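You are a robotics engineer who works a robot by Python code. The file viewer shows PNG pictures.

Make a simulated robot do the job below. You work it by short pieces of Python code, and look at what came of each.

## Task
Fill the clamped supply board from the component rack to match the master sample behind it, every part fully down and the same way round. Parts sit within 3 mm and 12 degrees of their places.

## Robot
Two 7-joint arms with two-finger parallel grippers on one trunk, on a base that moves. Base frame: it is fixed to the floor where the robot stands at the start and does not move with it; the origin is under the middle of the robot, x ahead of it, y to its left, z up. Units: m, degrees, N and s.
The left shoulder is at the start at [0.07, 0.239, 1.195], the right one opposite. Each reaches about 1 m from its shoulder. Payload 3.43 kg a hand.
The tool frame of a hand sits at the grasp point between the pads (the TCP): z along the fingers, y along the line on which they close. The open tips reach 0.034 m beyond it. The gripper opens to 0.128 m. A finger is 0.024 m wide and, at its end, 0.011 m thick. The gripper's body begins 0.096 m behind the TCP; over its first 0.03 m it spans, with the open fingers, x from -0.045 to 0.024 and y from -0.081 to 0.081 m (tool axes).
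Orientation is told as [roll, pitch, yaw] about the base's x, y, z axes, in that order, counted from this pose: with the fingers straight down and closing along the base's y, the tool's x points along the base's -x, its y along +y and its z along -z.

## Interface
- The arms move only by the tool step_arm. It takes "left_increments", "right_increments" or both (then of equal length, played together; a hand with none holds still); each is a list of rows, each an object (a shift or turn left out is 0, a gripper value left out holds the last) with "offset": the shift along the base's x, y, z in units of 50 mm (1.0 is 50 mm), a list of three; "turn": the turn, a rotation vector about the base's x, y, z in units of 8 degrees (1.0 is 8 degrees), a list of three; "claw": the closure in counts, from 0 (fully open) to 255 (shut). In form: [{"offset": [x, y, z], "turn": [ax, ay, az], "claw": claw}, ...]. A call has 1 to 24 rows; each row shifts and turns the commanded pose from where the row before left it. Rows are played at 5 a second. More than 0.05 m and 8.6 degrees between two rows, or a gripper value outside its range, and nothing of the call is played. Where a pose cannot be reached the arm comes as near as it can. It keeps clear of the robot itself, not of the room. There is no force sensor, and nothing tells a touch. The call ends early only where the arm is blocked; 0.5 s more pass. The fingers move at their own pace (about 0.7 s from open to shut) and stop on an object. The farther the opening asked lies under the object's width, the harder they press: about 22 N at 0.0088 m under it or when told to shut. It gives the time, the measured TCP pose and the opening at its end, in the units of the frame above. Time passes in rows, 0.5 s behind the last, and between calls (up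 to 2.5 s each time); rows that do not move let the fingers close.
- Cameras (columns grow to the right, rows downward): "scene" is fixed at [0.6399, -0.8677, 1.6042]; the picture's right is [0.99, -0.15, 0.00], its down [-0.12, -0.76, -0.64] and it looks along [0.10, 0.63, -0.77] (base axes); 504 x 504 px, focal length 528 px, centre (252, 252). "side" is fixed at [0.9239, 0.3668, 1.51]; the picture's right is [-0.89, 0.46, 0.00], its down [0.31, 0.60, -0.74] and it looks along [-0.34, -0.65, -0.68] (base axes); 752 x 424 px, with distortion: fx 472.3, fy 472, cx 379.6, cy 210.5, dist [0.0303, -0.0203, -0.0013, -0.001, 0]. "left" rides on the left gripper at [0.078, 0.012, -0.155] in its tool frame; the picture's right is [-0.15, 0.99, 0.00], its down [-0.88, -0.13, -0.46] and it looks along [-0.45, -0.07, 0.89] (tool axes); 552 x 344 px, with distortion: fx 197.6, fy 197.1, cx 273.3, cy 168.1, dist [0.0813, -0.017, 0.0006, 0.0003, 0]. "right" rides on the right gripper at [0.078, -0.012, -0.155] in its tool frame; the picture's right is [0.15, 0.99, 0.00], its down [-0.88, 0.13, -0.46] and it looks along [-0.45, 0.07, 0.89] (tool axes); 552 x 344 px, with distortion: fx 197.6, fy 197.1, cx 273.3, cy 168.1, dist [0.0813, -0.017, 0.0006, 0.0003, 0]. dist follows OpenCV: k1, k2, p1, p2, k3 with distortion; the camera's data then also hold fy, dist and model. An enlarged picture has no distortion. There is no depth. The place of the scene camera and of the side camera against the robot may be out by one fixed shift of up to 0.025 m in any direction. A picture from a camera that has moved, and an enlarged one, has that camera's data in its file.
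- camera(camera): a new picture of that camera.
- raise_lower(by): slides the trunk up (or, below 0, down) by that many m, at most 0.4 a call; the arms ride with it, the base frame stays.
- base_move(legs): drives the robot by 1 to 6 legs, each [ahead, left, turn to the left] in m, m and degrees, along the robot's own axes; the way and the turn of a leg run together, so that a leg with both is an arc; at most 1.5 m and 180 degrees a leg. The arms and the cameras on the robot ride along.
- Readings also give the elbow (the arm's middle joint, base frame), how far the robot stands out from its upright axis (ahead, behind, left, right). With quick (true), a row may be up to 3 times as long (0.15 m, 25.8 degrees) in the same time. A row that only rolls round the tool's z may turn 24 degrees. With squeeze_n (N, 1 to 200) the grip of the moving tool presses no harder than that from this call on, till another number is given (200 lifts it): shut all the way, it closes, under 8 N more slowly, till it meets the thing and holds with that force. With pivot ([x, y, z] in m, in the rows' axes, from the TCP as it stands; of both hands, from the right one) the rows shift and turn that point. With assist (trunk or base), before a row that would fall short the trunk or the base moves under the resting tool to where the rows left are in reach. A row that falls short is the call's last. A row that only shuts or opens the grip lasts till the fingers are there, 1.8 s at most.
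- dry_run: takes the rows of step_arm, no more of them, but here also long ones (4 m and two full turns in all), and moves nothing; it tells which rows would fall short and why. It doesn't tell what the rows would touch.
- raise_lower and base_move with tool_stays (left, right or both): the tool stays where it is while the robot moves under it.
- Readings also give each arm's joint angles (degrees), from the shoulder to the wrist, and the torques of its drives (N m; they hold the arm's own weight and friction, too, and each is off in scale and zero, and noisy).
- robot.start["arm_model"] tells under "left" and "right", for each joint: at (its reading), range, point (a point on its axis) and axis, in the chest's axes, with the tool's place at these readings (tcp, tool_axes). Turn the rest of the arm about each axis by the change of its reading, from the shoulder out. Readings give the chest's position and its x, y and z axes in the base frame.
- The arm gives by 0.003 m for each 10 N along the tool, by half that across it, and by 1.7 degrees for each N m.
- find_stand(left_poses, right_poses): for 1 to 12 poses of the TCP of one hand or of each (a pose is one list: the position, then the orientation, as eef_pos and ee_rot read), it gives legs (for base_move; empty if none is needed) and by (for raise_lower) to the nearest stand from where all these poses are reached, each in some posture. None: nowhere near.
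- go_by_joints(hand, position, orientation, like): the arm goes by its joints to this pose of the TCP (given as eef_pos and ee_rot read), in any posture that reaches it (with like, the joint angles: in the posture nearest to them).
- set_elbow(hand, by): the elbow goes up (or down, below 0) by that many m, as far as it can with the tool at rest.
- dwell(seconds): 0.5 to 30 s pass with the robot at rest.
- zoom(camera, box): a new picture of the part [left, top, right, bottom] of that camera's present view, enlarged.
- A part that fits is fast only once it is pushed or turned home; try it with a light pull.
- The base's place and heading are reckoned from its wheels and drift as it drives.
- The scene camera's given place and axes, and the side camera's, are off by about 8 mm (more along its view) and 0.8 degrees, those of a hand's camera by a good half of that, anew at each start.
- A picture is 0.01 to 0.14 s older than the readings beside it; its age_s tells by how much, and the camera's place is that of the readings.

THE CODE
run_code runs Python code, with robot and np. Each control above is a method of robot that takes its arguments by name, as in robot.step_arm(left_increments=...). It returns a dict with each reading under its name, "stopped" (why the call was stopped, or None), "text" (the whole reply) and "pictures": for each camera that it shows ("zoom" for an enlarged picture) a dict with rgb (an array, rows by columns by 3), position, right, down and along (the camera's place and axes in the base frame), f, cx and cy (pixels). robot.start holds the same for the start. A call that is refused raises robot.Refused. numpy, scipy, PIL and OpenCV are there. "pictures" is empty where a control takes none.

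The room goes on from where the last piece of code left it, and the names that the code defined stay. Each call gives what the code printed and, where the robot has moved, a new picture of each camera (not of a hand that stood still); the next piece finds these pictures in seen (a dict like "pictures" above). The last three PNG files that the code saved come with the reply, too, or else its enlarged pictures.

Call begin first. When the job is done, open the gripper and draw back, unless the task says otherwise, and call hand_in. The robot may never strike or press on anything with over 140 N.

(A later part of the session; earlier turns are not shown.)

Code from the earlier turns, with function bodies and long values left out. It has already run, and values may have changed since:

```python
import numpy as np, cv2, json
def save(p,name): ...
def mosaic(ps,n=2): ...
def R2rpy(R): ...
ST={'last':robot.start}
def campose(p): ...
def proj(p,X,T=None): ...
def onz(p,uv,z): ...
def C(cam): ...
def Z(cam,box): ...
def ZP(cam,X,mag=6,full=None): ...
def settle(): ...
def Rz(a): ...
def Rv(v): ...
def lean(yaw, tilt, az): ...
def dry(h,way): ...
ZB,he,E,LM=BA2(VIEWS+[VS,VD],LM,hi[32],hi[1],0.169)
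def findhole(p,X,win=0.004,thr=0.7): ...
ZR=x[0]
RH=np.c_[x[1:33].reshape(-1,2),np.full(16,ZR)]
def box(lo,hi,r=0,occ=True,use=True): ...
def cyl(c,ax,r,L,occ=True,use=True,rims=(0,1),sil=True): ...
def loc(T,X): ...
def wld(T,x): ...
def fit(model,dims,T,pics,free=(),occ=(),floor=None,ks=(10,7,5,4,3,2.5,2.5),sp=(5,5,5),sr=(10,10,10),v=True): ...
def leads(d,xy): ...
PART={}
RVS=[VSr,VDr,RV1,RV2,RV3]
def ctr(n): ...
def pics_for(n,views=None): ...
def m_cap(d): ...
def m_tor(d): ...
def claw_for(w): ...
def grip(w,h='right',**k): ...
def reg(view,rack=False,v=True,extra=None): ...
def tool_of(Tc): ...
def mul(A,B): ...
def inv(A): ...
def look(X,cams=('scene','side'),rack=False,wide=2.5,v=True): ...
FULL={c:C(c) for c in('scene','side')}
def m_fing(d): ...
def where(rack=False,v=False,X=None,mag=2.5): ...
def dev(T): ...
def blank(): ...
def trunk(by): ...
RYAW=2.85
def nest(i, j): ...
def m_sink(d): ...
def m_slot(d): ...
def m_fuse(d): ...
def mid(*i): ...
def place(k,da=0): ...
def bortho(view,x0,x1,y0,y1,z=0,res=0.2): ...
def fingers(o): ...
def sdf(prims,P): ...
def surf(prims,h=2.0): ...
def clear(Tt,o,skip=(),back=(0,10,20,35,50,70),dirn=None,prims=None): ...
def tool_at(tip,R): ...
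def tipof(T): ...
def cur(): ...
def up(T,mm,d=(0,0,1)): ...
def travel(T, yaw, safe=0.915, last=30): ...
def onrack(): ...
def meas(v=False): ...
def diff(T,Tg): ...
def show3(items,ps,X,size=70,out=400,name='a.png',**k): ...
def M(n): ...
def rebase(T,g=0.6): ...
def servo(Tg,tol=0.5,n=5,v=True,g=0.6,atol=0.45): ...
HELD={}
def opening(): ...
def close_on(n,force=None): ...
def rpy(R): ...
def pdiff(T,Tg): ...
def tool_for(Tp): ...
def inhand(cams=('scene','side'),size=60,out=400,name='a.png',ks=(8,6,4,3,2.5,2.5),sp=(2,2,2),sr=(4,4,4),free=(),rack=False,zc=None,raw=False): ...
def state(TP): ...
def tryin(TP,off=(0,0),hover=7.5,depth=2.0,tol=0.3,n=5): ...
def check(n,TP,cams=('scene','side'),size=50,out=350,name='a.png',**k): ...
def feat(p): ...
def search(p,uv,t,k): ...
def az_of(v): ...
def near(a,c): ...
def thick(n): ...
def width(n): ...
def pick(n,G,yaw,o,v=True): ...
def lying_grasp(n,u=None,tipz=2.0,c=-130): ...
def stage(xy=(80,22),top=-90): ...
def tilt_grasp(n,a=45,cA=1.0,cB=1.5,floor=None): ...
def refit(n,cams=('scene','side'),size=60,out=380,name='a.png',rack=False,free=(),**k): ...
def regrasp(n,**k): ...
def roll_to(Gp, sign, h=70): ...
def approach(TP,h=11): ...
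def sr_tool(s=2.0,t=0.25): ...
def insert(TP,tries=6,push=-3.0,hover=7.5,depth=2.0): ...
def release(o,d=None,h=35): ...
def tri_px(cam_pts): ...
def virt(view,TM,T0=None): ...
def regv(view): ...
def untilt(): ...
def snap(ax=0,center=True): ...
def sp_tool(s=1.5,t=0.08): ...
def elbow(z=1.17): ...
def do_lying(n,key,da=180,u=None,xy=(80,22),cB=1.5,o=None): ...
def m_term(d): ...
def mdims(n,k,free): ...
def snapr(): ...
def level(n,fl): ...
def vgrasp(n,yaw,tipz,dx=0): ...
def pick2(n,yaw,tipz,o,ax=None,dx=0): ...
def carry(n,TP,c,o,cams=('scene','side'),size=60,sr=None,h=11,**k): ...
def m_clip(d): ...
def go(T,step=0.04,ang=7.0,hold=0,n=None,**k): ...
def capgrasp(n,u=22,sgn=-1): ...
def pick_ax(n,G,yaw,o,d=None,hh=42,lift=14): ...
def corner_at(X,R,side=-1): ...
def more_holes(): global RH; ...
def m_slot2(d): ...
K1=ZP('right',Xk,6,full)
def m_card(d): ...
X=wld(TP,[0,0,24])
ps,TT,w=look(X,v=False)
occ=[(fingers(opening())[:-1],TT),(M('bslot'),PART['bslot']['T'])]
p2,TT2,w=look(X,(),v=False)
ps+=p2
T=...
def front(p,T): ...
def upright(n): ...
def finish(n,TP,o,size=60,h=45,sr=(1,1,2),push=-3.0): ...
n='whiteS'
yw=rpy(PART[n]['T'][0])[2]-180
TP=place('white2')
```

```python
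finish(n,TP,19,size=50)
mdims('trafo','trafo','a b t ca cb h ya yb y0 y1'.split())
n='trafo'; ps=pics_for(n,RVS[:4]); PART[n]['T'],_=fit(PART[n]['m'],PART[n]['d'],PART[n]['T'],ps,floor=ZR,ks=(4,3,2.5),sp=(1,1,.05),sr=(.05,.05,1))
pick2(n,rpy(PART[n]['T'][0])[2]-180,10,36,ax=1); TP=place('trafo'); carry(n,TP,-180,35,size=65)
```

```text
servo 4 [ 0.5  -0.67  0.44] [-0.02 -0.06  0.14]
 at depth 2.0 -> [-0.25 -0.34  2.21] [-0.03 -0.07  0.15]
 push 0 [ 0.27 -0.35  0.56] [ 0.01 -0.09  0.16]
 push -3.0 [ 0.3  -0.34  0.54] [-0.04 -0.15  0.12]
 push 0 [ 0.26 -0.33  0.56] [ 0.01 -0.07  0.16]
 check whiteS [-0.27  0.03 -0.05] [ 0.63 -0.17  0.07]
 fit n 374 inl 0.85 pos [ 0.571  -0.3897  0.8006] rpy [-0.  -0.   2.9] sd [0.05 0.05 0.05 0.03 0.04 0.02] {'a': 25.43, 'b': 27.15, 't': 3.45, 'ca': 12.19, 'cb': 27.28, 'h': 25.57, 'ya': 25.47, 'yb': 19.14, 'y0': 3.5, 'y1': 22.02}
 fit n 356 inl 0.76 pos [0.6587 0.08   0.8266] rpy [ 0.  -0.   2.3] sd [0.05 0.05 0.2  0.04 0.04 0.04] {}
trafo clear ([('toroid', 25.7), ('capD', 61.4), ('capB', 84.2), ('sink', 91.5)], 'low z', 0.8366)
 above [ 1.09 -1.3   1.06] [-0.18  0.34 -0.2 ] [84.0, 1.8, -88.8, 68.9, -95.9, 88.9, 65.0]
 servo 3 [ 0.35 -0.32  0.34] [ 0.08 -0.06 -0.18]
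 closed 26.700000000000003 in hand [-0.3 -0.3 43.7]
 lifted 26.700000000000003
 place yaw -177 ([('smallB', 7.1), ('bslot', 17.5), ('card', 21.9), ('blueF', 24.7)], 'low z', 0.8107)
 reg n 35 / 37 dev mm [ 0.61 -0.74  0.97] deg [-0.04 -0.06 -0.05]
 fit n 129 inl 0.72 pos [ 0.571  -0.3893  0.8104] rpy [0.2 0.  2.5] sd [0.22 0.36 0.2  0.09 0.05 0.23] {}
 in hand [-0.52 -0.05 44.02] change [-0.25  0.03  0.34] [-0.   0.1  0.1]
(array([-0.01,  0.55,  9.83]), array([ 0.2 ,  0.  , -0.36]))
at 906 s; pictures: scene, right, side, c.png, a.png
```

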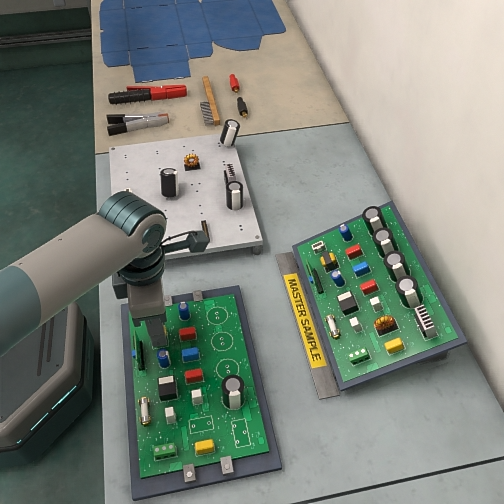

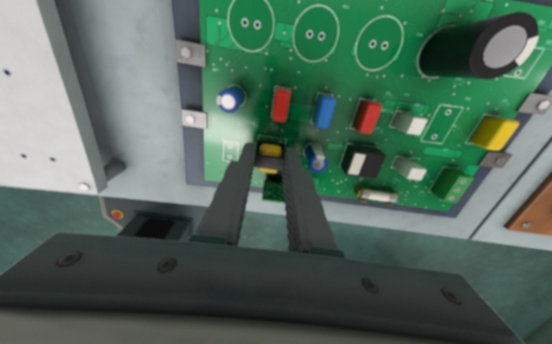

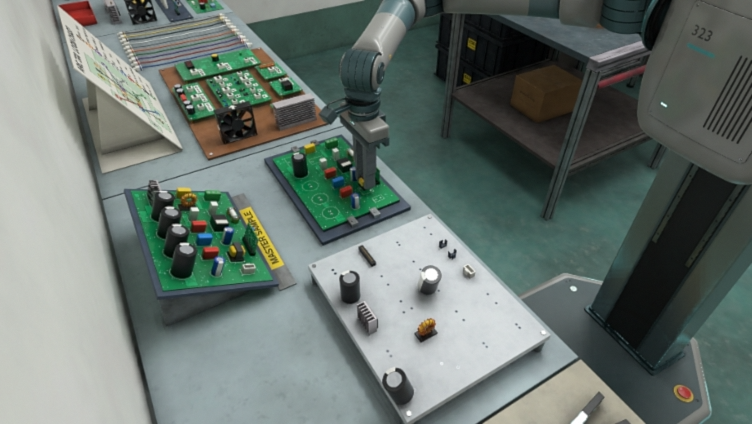

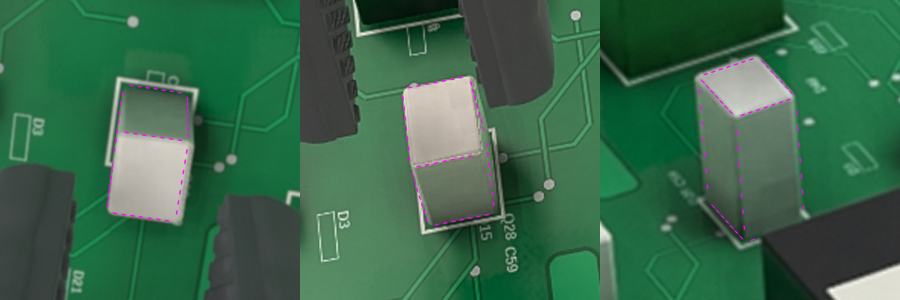

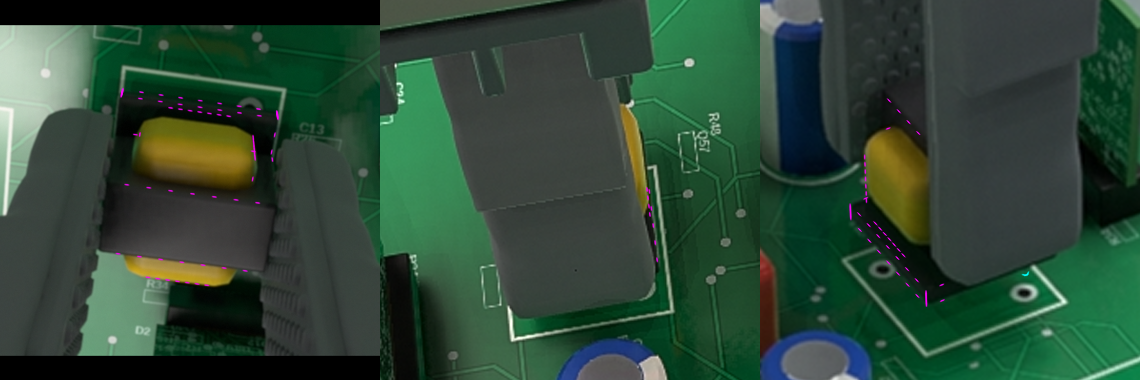

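```python
X=nest(2,0); q=ZP('side',X,6,FULL['side'])
Tn=(Rz(RYAW),X); res=[]
for xy in((9,-9),(-9,9),(9,9),(-9,-9)):
    c=findhole(q,wld(Tn,[*xy,0]),0.002,0.7); res.append(c is not None); print(xy,None if c is None else loc(Tn,onz(q,c[0],ZR)).round(2))
assert res==[True,True,False,False]
finish(n,TP,34,size=65)
mdims('header','header','a b h ia ib'.split())
n='header'; ps=pics_for(n,RVS); PART[n]['T'],_=fit(PART[n]['m'],PART[n]['d'],PART[n]['T'],ps,floor=ZR,ks=(4,3,2.5),sp=(1,1,.05),sr=(.05,.05,1))
pick2(n,rpy(PART[n]['T'][0])[2]+90,4,30,ax=0); TP=place('header'); carry(n,TP,-90,29,size=50)
```

```text
(9, -9) [ 8.61 -8.92  0.  ]
(-9, 9) [-9.4  9.1  0. ]
(9, 9) None
(-9, -9) None
 servo 4 [ 0.26 -0.04 -0.29] [-0.03  0.15 -0.23]
 at depth 2.0 -> [-0.39 -0.12  2.75] [ 0.01  0.05 -0.25]
 push 0 [-0.4   0.2  -0.26] [-0.09  0.09 -0.24]
 push -3.0 [-0.39  0.23 -0.32] [-0.09  0.05 -0.25]
 push 0 [-0.36 -0.4   0.65] [-0.02  0.04 -0.25]
 check trafo [-0.19 -0.26  0.03] [-0.18  0.28 -0.89]
 fit n 230 inl 0.77 pos [ 0.5598 -0.3473  0.8006] rpy [   0.     0.  -177.1] sd [0.05 0.05 0.05 0.04 0.05 0.02] {'a': 21.69, 'b': 11.74, 'h': 13.51, 'ia': 17.84, 'ib': 8.11}
 fit n 375 inl 0.69 pos [ 0.5252 -0.0567  0.8266] rpy [ -0.   0. -87.] sd [0.05 0.05 0.33 0.04 0.03 0.04] {}
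header clear ([('rclip', 17.6), ('capB', 54.7), ('toroid', 114.6), ('rslot', 145.2)], 'low z', 0.8306)
 above [-1.05  0.99 -0.32] [0.05 0.36 0.04] [82.8, 25.0, -90.8, 111.2, -97.4, 88.6, -96.8]
 servo 1 [-0.07 -0.51 -0.09] [-0.   -0.04  0.08]
 closed 21.1 in hand [-0.1 -0.6 37.6]
 lifted 21.1
 place yaw -87 ([('trafo', 17.7), ('smallA', 19.8), ('card', 26.7), ('bslot', 30.4)], 'low z', 0.8046)
 reg n 29 / 29 dev mm [ 0.17 -0.19 -1.  ] deg [ 0.04 -0.04  0.02]
 fit n 120 inl 0.70 pos [ 0.5594 -0.3477  0.8115] rpy [   1.3    0.1 -177.3] sd [0.42 0.21 0.21 0.05 0.08 0.09] {}
 in hand [-0.15 -0.1  36.85] change [-0.09 -0.02 -0.73] [ 0.  -1.2  0. ]
(array([-0.48, -0.28, 10.9 ]), array([-1.31, -0.15, -0.15]))
at 945 s; pictures: scene, right, side, c.png, a.png
```

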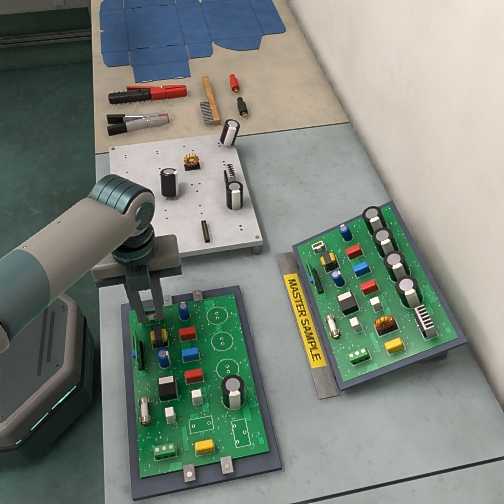

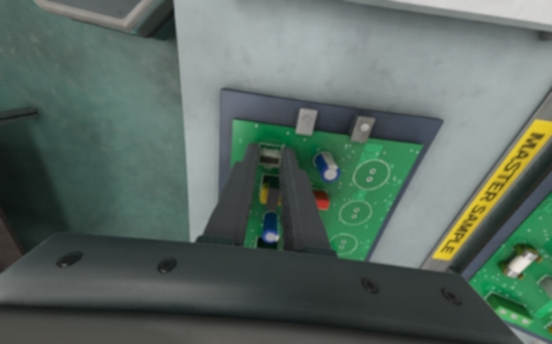

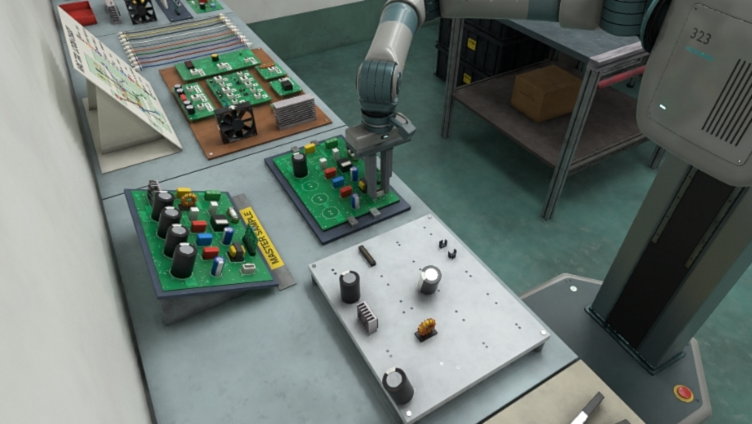

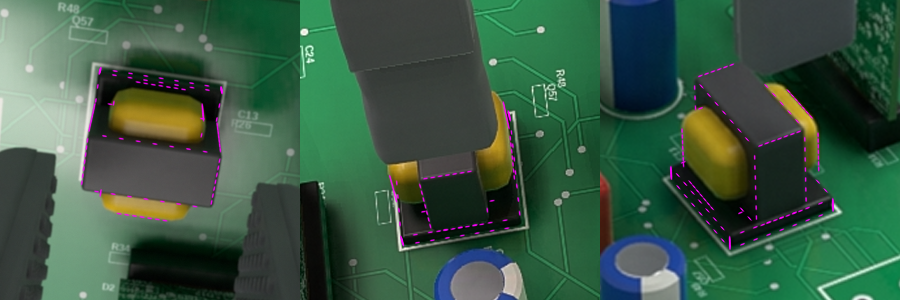

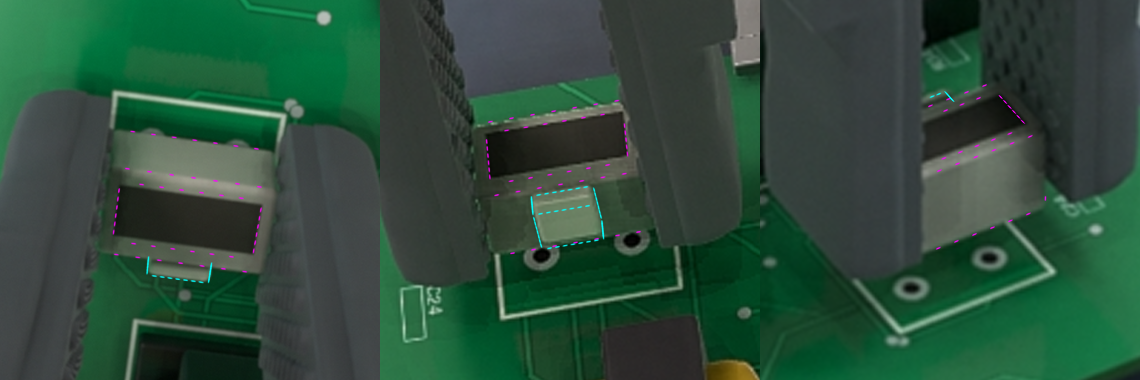

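```python
HELD['T']=(Rv([0,0.8,0])@HELD['T'][0],HELD['T'][1]+[0,0,0.0004])
finish(n,TP,29,size=50)
def m_tor(d): return [box([-d['a']/2,-d['b']/2,0],[d['a']/2,d['b']/2,d['t']]),cyl([0,-5.5,19],1,15.5,11,use=False)]+leads(d,[(12,0),(-12,0)])
PART['toroid']['m']=m_tor; mdims('toroid','toroid','a b t'.split())
n='toroid'; ps=pics_for(n,RVS); PART[n]['T'],_=fit(PART[n]['m'],PART[n]['d'],PART[n]['T'],ps,floor=ZR,ks=(4,3,2.5),sp=(1,1,.05),sr=(.05,.05,1))
pick2(n,rpy(PART[n]['T'][0])[2]-180,11,23,ax=1); TP=place('toroid'); carry(n,TP,-180,22,size=65,sr=(1.5,2,1.5),raw=True)
```

```text
servo 4 [-0.24 -0.47  0.62] [ 0.12  0.02 -0.29]
 at depth 2.0 -> [-0.28 -0.06  2.71] [ 0.05 -0.05 -0.14]
 push 0 [-0.02  0.11 -0.02] [-0.06  0.02 -0.15]
 push -3.0 [ 0.45 -0.02 -0.18] [-0.15 -0.03 -0.18]
 push 0 [ 0.23  0.16 -0.12] [-0.08  0.02 -0.15]
 check header [0.07 0.58 0.18] [ 0.59 -0.05 -0.07]
 fit n 112 inl 0.71 pos [ 0.6269 -0.5473  0.8006] rpy [-0.   0.   2.9] sd [0.05 0.05 0.05 0.05 0.06 0.02] {'a': 34.3, 'b': 18.86, 't': 3.61}
 fit n 165 inl 0.52 pos [0.6613 0.0152 0.8266] rpy [ 0.  -0.   2.9] sd [0.05 0.05 0.33 0.05 0.06 0.05] {}
toroid clear ([('capB', 34.6), ('sink', 56.4), ('capD', 71.7), ('capA', 98.2)], 'low z', 0.8376)
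 above [ 1.32 -0.36  0.93] [-0.04 -0.25 -0.02] [83.4, 10.2, -87.1, 77.1, -97.1, 90.0, 63.8]
 servo 3 [ 0.44  0.4  -0.17] [-0.15 -0.15 -0.05]
 closed 10.5 in hand [-0.4  0.3 44.2]
 lifted 10.5
 place yaw -177 ([('yellow', 10.5), ('whiteL', 12.2), ('capC', 24.9), ('whiteS', 27.1)], 'low z', 0.8113)
 reg n 52 / 54 dev mm [ 0.76  0.54 -0.41] deg [ 0.05 -0.04  0.03]
 fit n 74 inl 0.78 pos [ 0.6283 -0.5469  0.8116] rpy [0.7 0.1 2.7] sd [1.07 0.81 0.39 0.12 0.07 0.24] {}
 in hand [ 0.08 -0.04 44.2 ] change [ 0.46  0.04 -0.03] [ 0.9 -0.3  0.2]
(array([ 1.37,  0.37, 11.04]), array([ 0.67,  0.12, -0.21]))
at 982 s; pictures: scene, right, side, c.png, a.png
```

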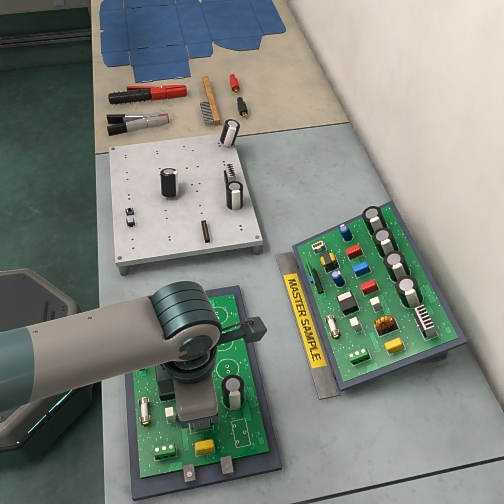

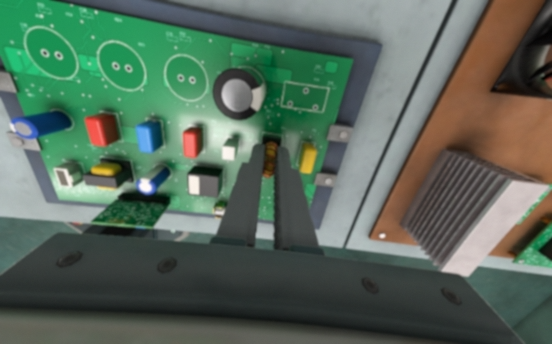

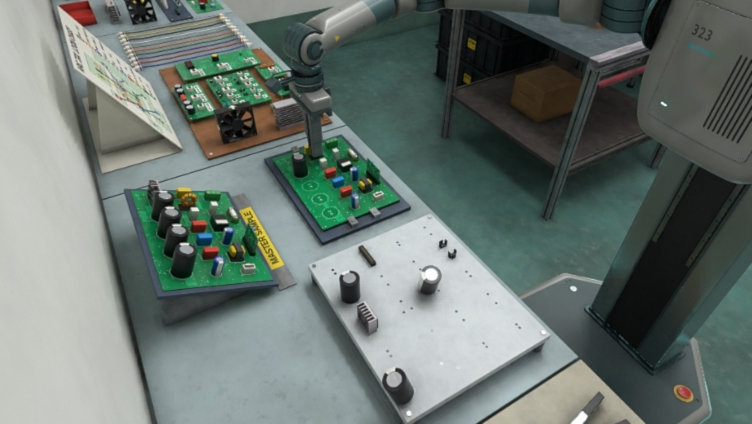

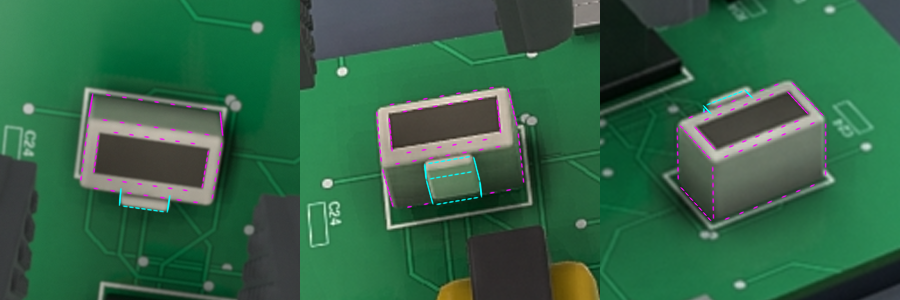

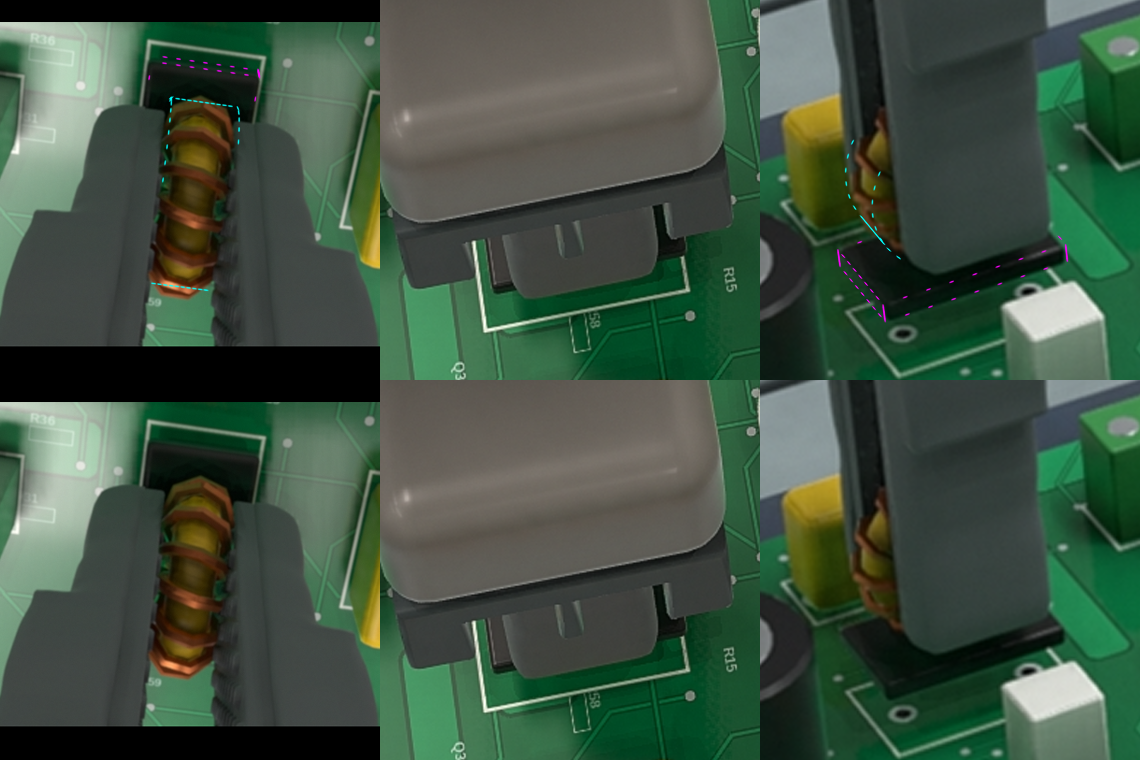

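```python
PART['toroid']['d'].update(a=33.4); snap(1); T,TT=inhand(cams=('side',),size=65,out=250,sr=sr_tool(1.0),sp=sp_tool(),ks=(4,3,2.5,2.5),name='b.png'); print(pdiff(T,TP))
finish(n,TP,21,size=65)
n='sink'; d=PART[n]['d']; xm=(d['x0']+d['x2'])/2; yw=rpy(PART[n]['T'][0])[2]-90
G=tool_at(wld(PART[n]['T'],[xm,0,24.2]),lean(yw,0,0)); pick_ax(n,G,yw,25,hh=22); snap(0,center=False)
s=np.sign(HELD['T'][0][1,0]); HELD['T'][1][1]=-0.00008-s*xm/1000; print(HELD['T'][1]*1000)
TP=place('sink'); carry(n,TP,-90,24,size=70)
```

```text
reg n 53 / 54 dev mm [ 0.75  0.54 -0.43] deg [ 0.05 -0.04  0.03]
 fit n 80 inl 0.64 pos [ 0.6285 -0.5468  0.8118] rpy [-0.2  0.1  2.8] sd [0.25 0.7  0.23 0.12 0.07 0.17] {}
 in hand [ 0.33 -0.04 43.94] change [ 0.25  0.04 -0.26] [0.  0.  0.1]
(array([ 1.6 ,  0.38, 11.29]), array([-0.2 ,  0.1 , -0.08]))
 servo 4 [0.09 0.14 0.73] [-0.2   0.26 -0.08]
 at depth 2.0 -> [ 0.47 -0.2   2.52] [-0.3  -0.04 -0.09]
 push 0 [0.46 0.23 0.59] [-0.29 -0.13 -0.07]
 push -3.0 [0.48 0.22 0.34] [-0.26  0.08 -0.05]
 push 0 [0.47 0.2  0.41] [-0.25 -0.11 -0.07]
 check toroid [ 0.89 -0.4  -1.48] [ 0.21  0.23 -1.59]
sink clear ([('capA', 36.3), ('capB', 78.1), ('capD', 98.9), ('rslot', 103.9)], 'low z', 0.8508)
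 above [0.51 0.17 1.03] [ 0.23 -0.27 -0.03] [86.1, 11.0, -88.1, 61.9, -94.1, 88.8, -42.1]
 servo 0 [-0.11 -0.09  0.56] [ 0.15 -0.08 -0.03]
 closed 13.899999999999999 in hand [-0.  -3.  58.1]
 lifted 13.899999999999999
[-0.0447 -3.1119 58.0603]
 place yaw -87 ([('toroid', 22.1), ('yellow', 24.3), ('capC', 27.3), ('whiteL', 56.0)], 'low z', 0.8251)
 reg n 24 / 24 dev mm [-0.54  0.15 -0.54] deg [ 0.02  0.02 -0.03]
 fit n 665 inl 0.75 pos [ 0.6852 -0.5692  0.8119] rpy [-0.1  0.1  2.8] sd [0.09 0.08 0.07 0.04 0.06 0.04] {}
 in hand [-0.07 -3.16 57.89] change [-0.03 -0.05 -0.17] [ 0.  -0.1  0. ]
(array([ 0.53,  0.21, 11.39]), array([-0.11,  0.08, -0.06]))
at 1017 s; pictures: scene, right, side, b.png, c.png, a.png
```

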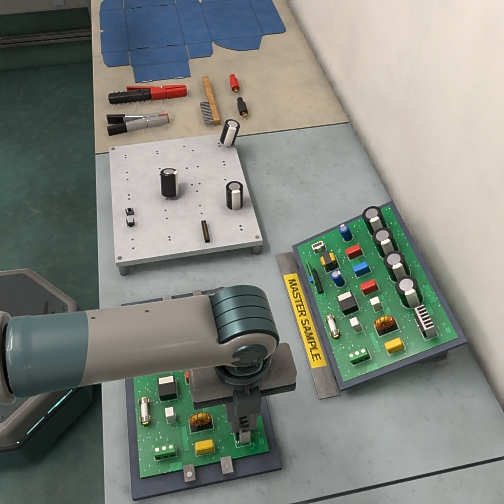

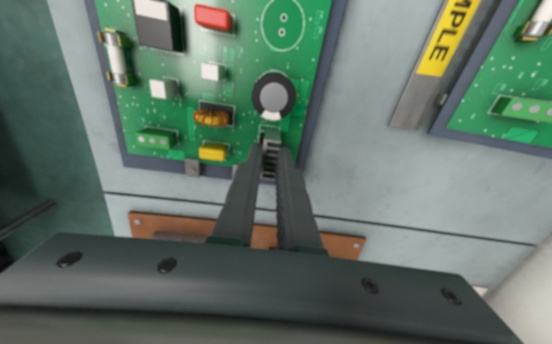

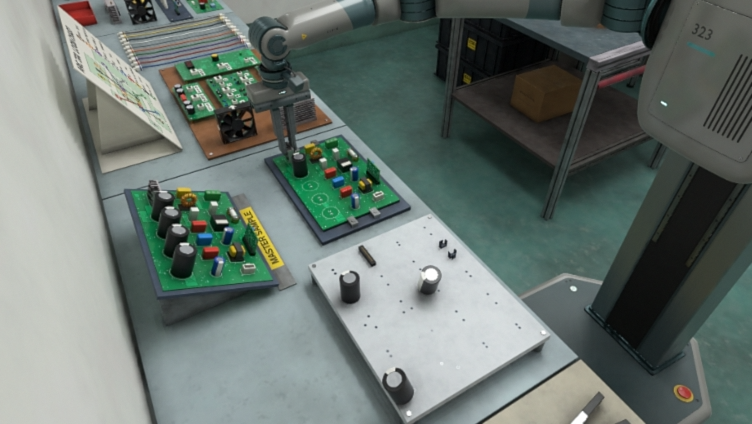

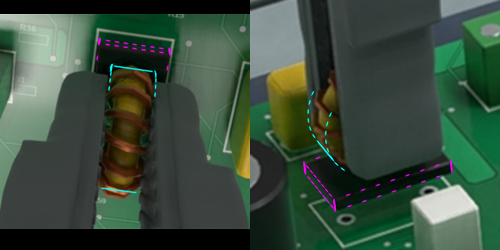

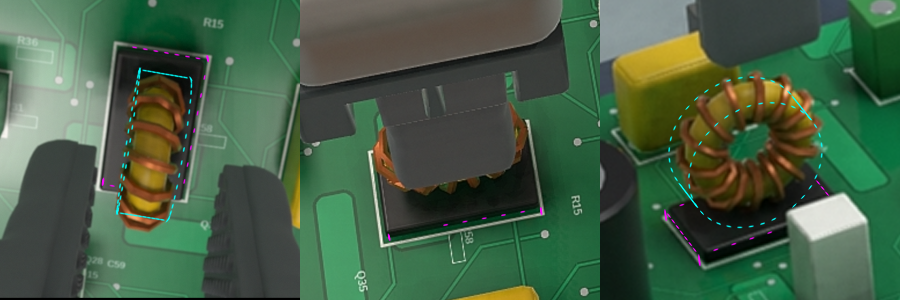

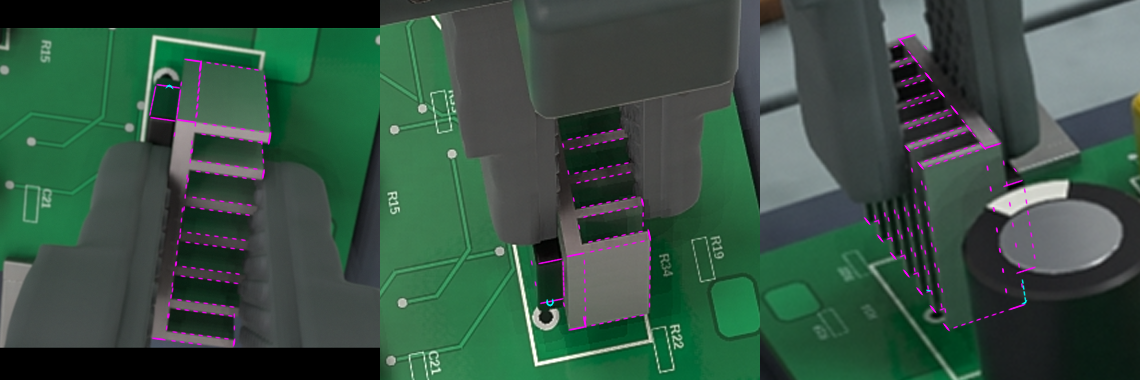

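```python
PART['toroid']['T']=place('toroid')
finish(n,TP,24,size=70)
n='capD'; T=PART[n]['T']
def capD_grasp(rel,u=30):
    # closing along the lead line; tool leaned by rel degrees from the cap's axis toward the robot
    T=PART['capD']['T']; Rg=T[0]@Rv([rel,0,0]); z=-Rg[:,2]; x=Rg[:,1]; R=np.c_[x,np.cross(z,x),z]
    return tool_at(wld(T,[0,0,u])+z*0.008,R)
for rel in(16.3,22,28,34):
    G=capD_grasp(rel); print(rel,R2rpy(G[0]).round(1),clear(G,45,[n],dirn=-G[0][:,2])); print('  ',dry('right',[(tool_at([0.62,-0.2,0.93],lean(-140,0,0))[1],lean(-140,0,0)),(up(G,70)[1],G[0]),(G[1],G[0])]))
```

```text
servo 2 [-0.25 -0.07 -0.48] [-0.14  0.03 -0.05]
 at depth 2.0 -> [ 0.12 -0.36  2.2 ] [-0.06  0.01 -0.05]
 push 0 [-0.46 -0.4   0.44] [-0.07  0.08 -0.05]
 push -3.0 [-0.45 -0.46  0.02] [-0.11  0.08 -0.05]
 push 0 [-0.2  -0.36  0.02] [-0.09  0.11 -0.03]
 check sink [-0.26 -0.41  0.03] [-0.32  0.19  0.05]
16.3 [  0.4   0.  171.6] ([('capA', 139.7), ('capB', 139.8)], 'low z', 0.8524)
   every row is in reach
22 [  0.4   5.7 171.6] ([('capB', 131.0), ('capA', 139.8)], 'low z', 0.8512)
   every row is in reach
28 [  0.4  11.7 171.7] ([('capB', 121.6), ('capA', 140.0)], 'low z', 0.8501)
   every row is in reach
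34 [  0.4  17.7 171.7] ([('capB', 112.2), ('capA', 140.3)], 'low z', 0.8491)
   every row is in reach
at 1028 s; pictures: scene, right, side, c.png
```

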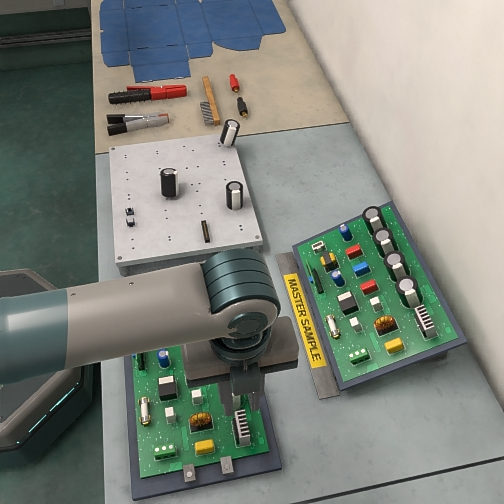

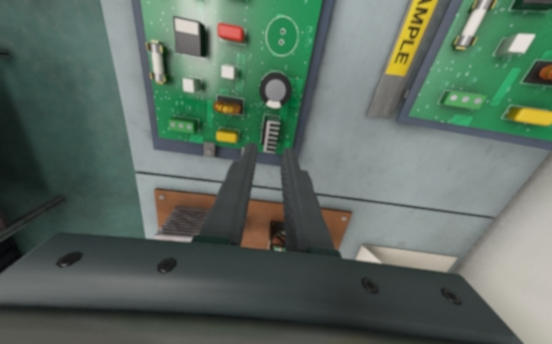

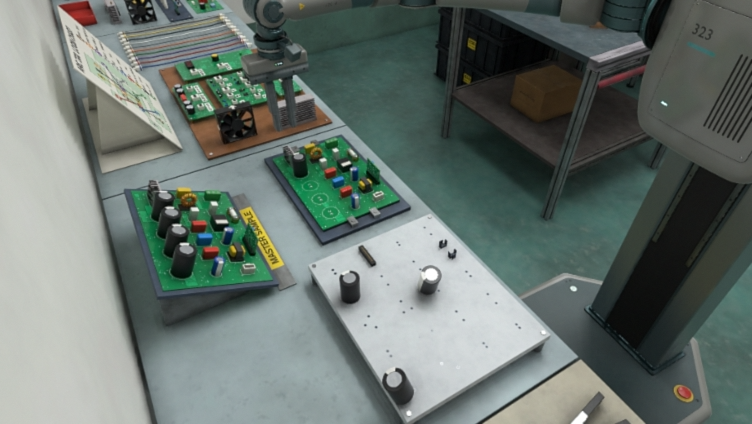

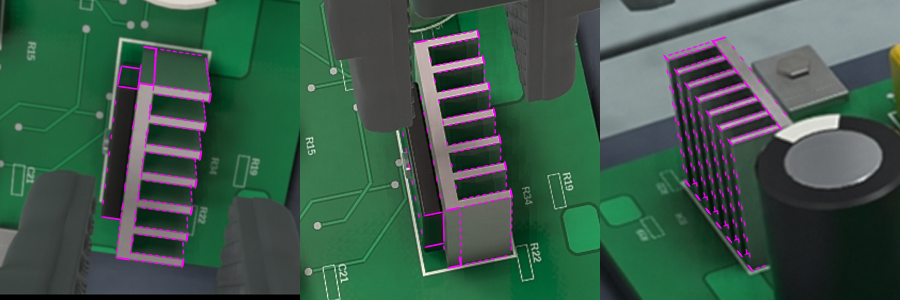

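```python
n='capD'; G=capD_grasp(22); grip(0.048); d=-G[0][:,2]
r=travel(up(G,48,d),-188.4,safe=0.92,last=5); print(r['right_joint angles']); more_holes(); T=meas(True); rebase(T,0.8)
X=ctr(n); full=C('right'); h=ZP('right',X,5,full); ws=[Z('right',b) for b in([90,0,280,120],[270,0,460,120],[90,100,280,220],[270,100,460,220])]; reg([h]+ws,True)
ps=[h]+[ZP(c,X,6,FULL[c]) for c in('scene','side')]; TT=tool_of(campose(h)); occ=[(fingers(48)[:-1],TT)]; old=PART[n]['T']
PART[n]['T'],_=fit(m_cap,PART[n]['d'],old,ps,occ=occ,floor=ZR,ks=(5,4,3,2.5,2.5),sp=(1,1,1),sr=(2,2,3)); print(pdiff(PART[n]['T'],old)); show3([(M(n),PART[n]['T'])],ps,X,80,380,occ=occ)
```

```text
[86.0, -6.3, -84.1, 47.0, -102.6, 89.4, 61.2]
new hole [ 0.7278 -0.0341  0.8266]
new hole [0.5888 0.0728 0.8266]
new hole [0.5884 0.0803 0.8266]
new hole [ 0.5256 -0.0627  0.8266]
new hole [ 0.525  -0.0507  0.8266]
new hole [ 0.5086 -0.058   0.8266]
 reg n 3 / 3 dev mm [-0.34 -0.82 -0.2 ] deg [ 0.01 -0.    0.03]
 reg n 5 / 5 dev mm [-0.29 -0.78 -0.14] deg [ 0.01 -0.01  0.02]
<string>:34: RuntimeWarning: invalid value encountered in sqrt
 fit n 354 inl 0.79 pos [0.7468 0.0862 0.8314] rpy [-16.5   0.1 -98.6] sd [0.17 0.12 0.24 0.09 0.13 0.07] {}
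(array([ 0.03,  0.25, -0.48]), array([ 0.52,  0.17, -0.16]))
at 1036 s; pictures: scene, right, side, a.png
```

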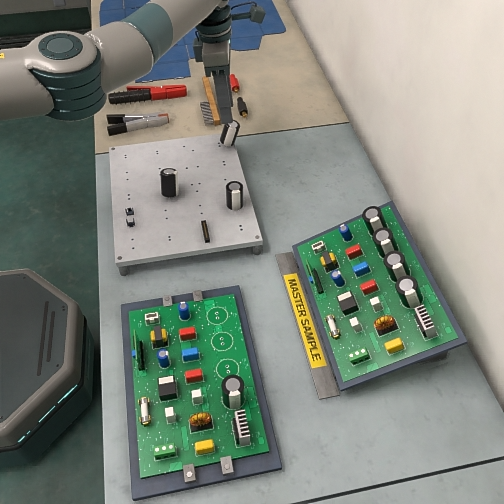

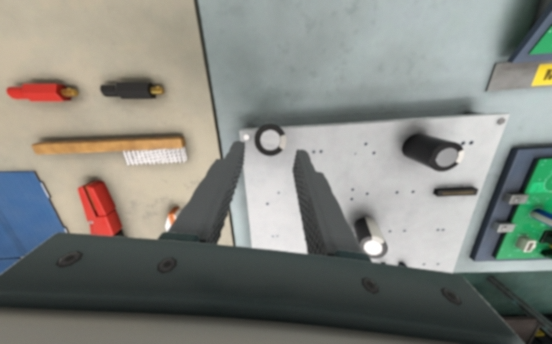

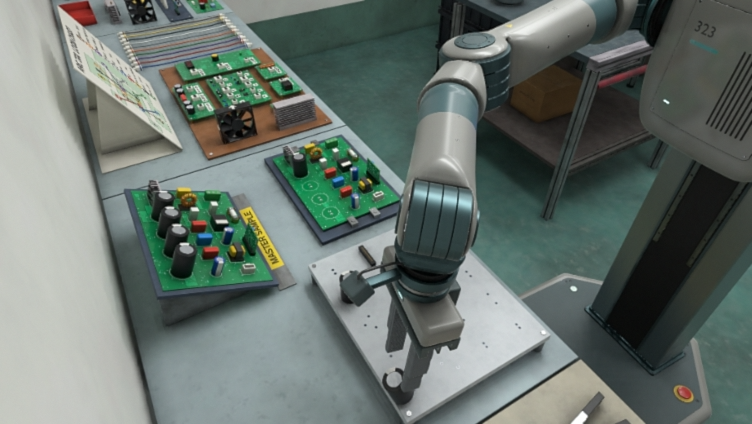

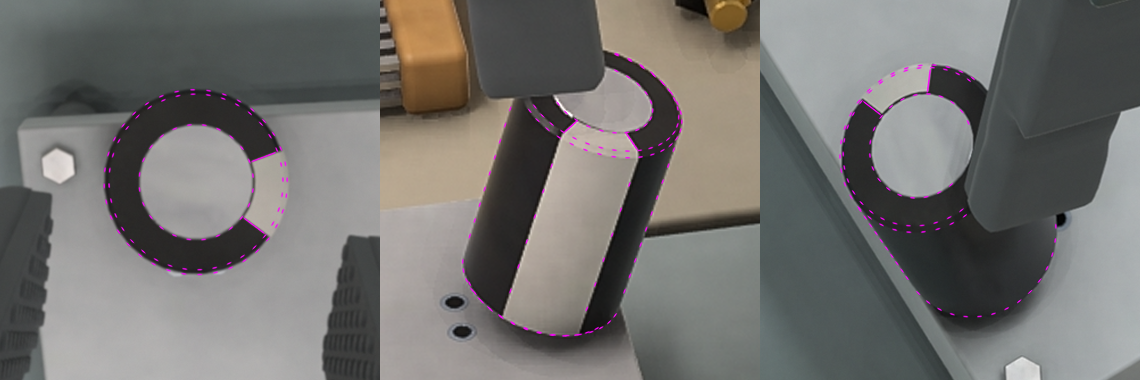

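```python
RH=RH[:-1]
G=capD_grasp(22); d=-G[0][:,2]
go(up(G,40,d),step=0.004,hold=1); rebase(meas(),0.5); go(up(G,4,d),step=0.005,hold=2); rebase(meas(),0.6); go(G,step=0.002,hold=2); servo(G,n=4,tol=0.6)
close_on(n); go(up(G,14),step=0.002,hold=1); print(' lifted',opening()); snapr()
TP=place('cap1'); carry(n,TP,-180,43,size=75,sr=(0.4,2,4))
```

```text
servo 1 [-0.52  0.36 -0.59] [-0.05 -0.15 -0.13]
 closed 33.9 in hand [-10.8   0.2  53. ]
 lifted 33.9
 place yaw -177 ([('redA', 31.5), ('smallA', 32.7), ('blueF', 48.1), ('trafo', 74.8)], 'low z', 0.8182)
 reg n 35 / 35 dev mm [0.2  0.96 0.43] deg [-0.1   0.01  0.07]
 fit n 291 inl 0.81 pos [ 0.6741 -0.3543  0.8122] rpy [ -0.1   0.2 -87.1] sd [0.09 0.14 0.2  0.11 0.07 0.07] {}
 in hand [-10.71  -0.07  52.72] change [ 0.06  0.01 -0.28] [-0.  -0.2  0.1]
(array([ 0.73,  0.35, 11.6 ]), array([ 0.17,  0.06, -0.  ]))
at 1053 s; pictures: scene, right, side, a.png
```

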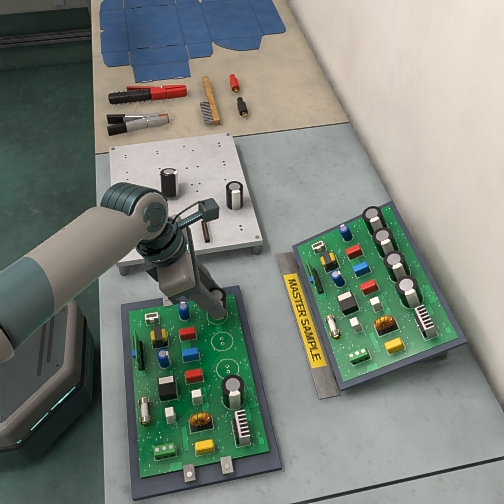

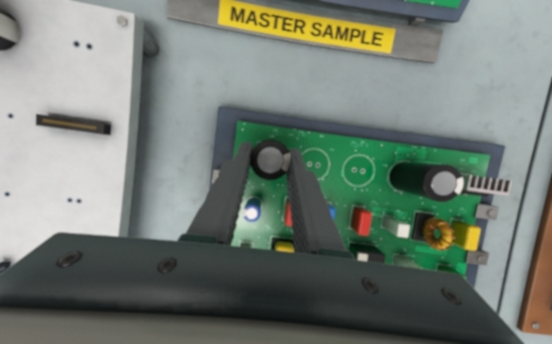

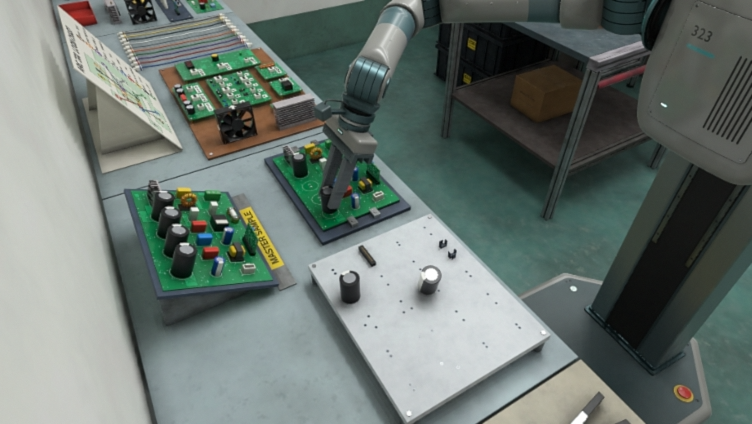

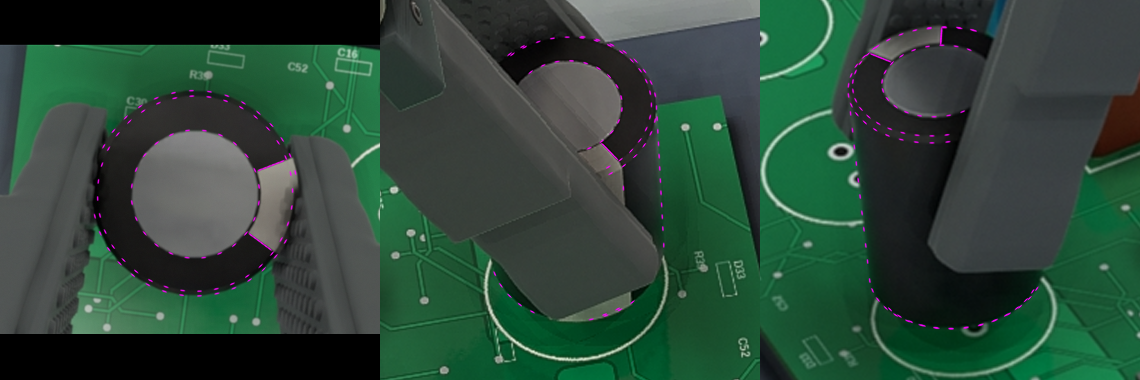

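```python
finish(n,TP,44,size=75,h=50,sr=(1,1,4)); untilt()
n='capB'; G=capgrasp(n); pick_ax(n,G,-17.5,46); snapr()
TP=place('cap3'); carry(n,TP,-90,43,size=75,sr=(2,0.4,4))
```

```text
servo 4 [-0.56  0.03  0.27] [0.17 0.2  0.  ]
 at depth 2.0 -> [-0.12  0.21  2.73] [0.18 0.16 0.01]
 push 0 [-0.33 -0.05  0.41] [0.19 0.13 0.01]
 push -3.0 [-0.16 -0.09  0.44] [0.06 0.1  0.  ]
 push 0 [-0.16 -0.1   0.44] [0.1  0.14 0.01]
 check capD [-0.   -0.22  0.05] [-0.33 -0.04  0.07]
capB clear ([('rclip', 60.9), ('rslot', 84.4), ('capA', 107.5)], 'low z', 0.8428)
 above [-1.39  0.97  0.57] [-0.17  0.24 -0.16] [91.6, 10.1, -98.0, 82.1, -87.8, 98.9, -90.6]
 servo 1 [-0.07  0.06 -0.04] [ 0.12 -0.17  0.31]
 closed 34.0 in hand [-0.1 -0.  55.6]
 lifted 34.0
 place yaw -87 ([('redB', 11.0), ('blueF', 19.3), ('capC', 29.0), ('whiteL', 31.7)], 'low z', 0.8226)
 reg n 23 / 23 dev mm [0.43 0.69 0.24] deg [ 0.07 -0.04 -0.01]
 fit n 360 inl 0.87 pos [ 0.6789 -0.4594  0.8104] rpy [ -0.2   0.4 -87. ] sd [0.09 0.07 0.21 0.05 0.07 0.05] {}
 in hand [ 0.24 -0.05 55.4 ] change [ 0.38  0.03 -0.16] [-0.1  0.2 -0.1]
(array([0.3 , 1.18, 9.85]), array([0.43, 0.18, 0.17]))
at 1091 s; pictures: scene, right, side, c.png, a.png
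```

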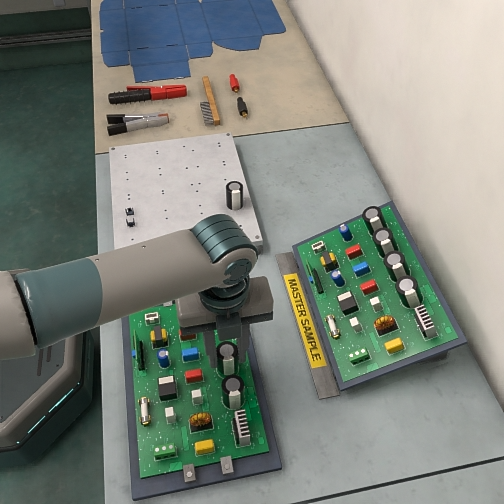

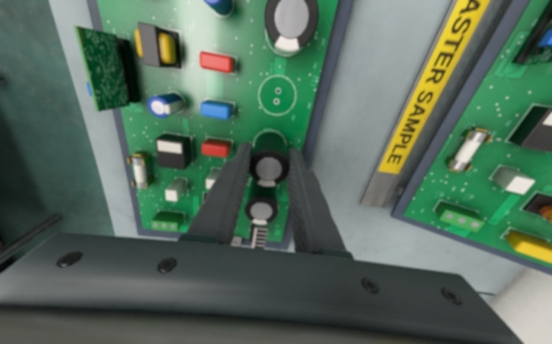

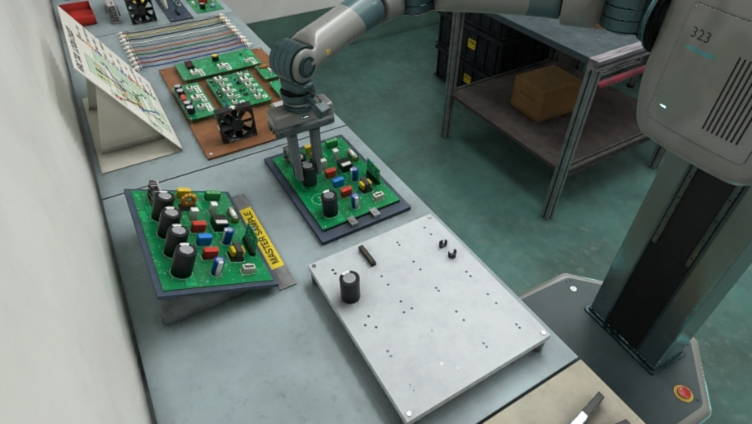

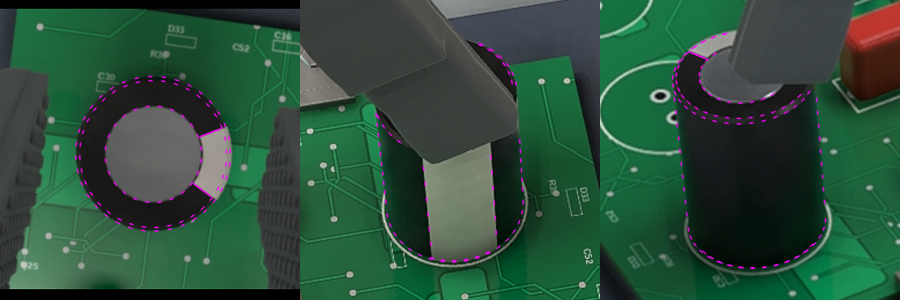

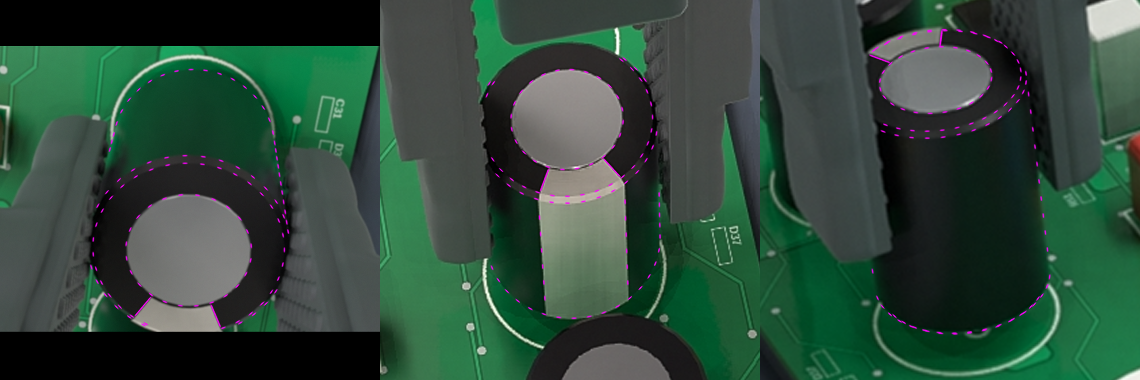

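```python
finish(n,TP,43,size=75,h=50,sr=(1,1,4))
n='capA'; G=capgrasp(n); pick_ax(n,G,-86.8,45); snapr()
TP=place('cap2'); carry(n,TP,-90,43,size=75,sr=(2,0.4,4))
```

```text
servo 1 [0.27 0.27 0.05] [-0.06 -0.18  0.16]
 at depth 2.0 -> [0.41 0.07 2.73] [-0.11 -0.13  0.15]
 push 0 [0.41 0.34 1.36] [-0.08 -0.16  0.14]
 push -3.0 [ 0.12 -0.07  0.24] [-0.03 -0.09  0.11]
 push 0 [ 0.14 -0.1   0.21] [-0.07 -0.08  0.1 ]
 check capB [ 0.05 -0.27  0.04] [-0.28 -0.04  0.04]
capA clear ([('rslot', 44.1), ('rclip', 168.5), ('capD', 214.6), ('smallA', 231.1)], 'low z', 0.8486)
 above [-0.44  0.41 -0.1 ] [-0.2   0.05 -0.14] [91.2, 18.1, -95.9, 66.8, -87.0, 85.3, -44.5]
 servo 1 [ 0.48 -0.01  0.33] [ 0.25  0.05 -0.1 ]
 closed 34.1 in hand [-0.3 -0.4 55.7]
 lifted 34.1
 place yaw -87 ([('redA', 11.6), ('blueF', 12.3), ('capD', 28.5), ('capB', 29.0)], 'low z', 0.8228)
 reg n 37 / 38 dev mm [0.2  0.32 0.82] deg [0.07 0.07 0.03]
 fit n 387 inl 0.81 pos [ 0.6751 -0.4082  0.8116] rpy [  0.1   0.1 -87.7] sd [0.08 0.07 0.21 0.05 0.07 0.05] {}
 in hand [-0.11 -0.06 55.59] change [ 0.18  0.02 -0.14] [-0.1 -0.   0.4]
(array([-0.92, -0.48, 11.08]), array([ 0.1 , -0.13, -0.6 ]))
at 1121 s; pictures: scene, right, side, c.png, a.png
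```

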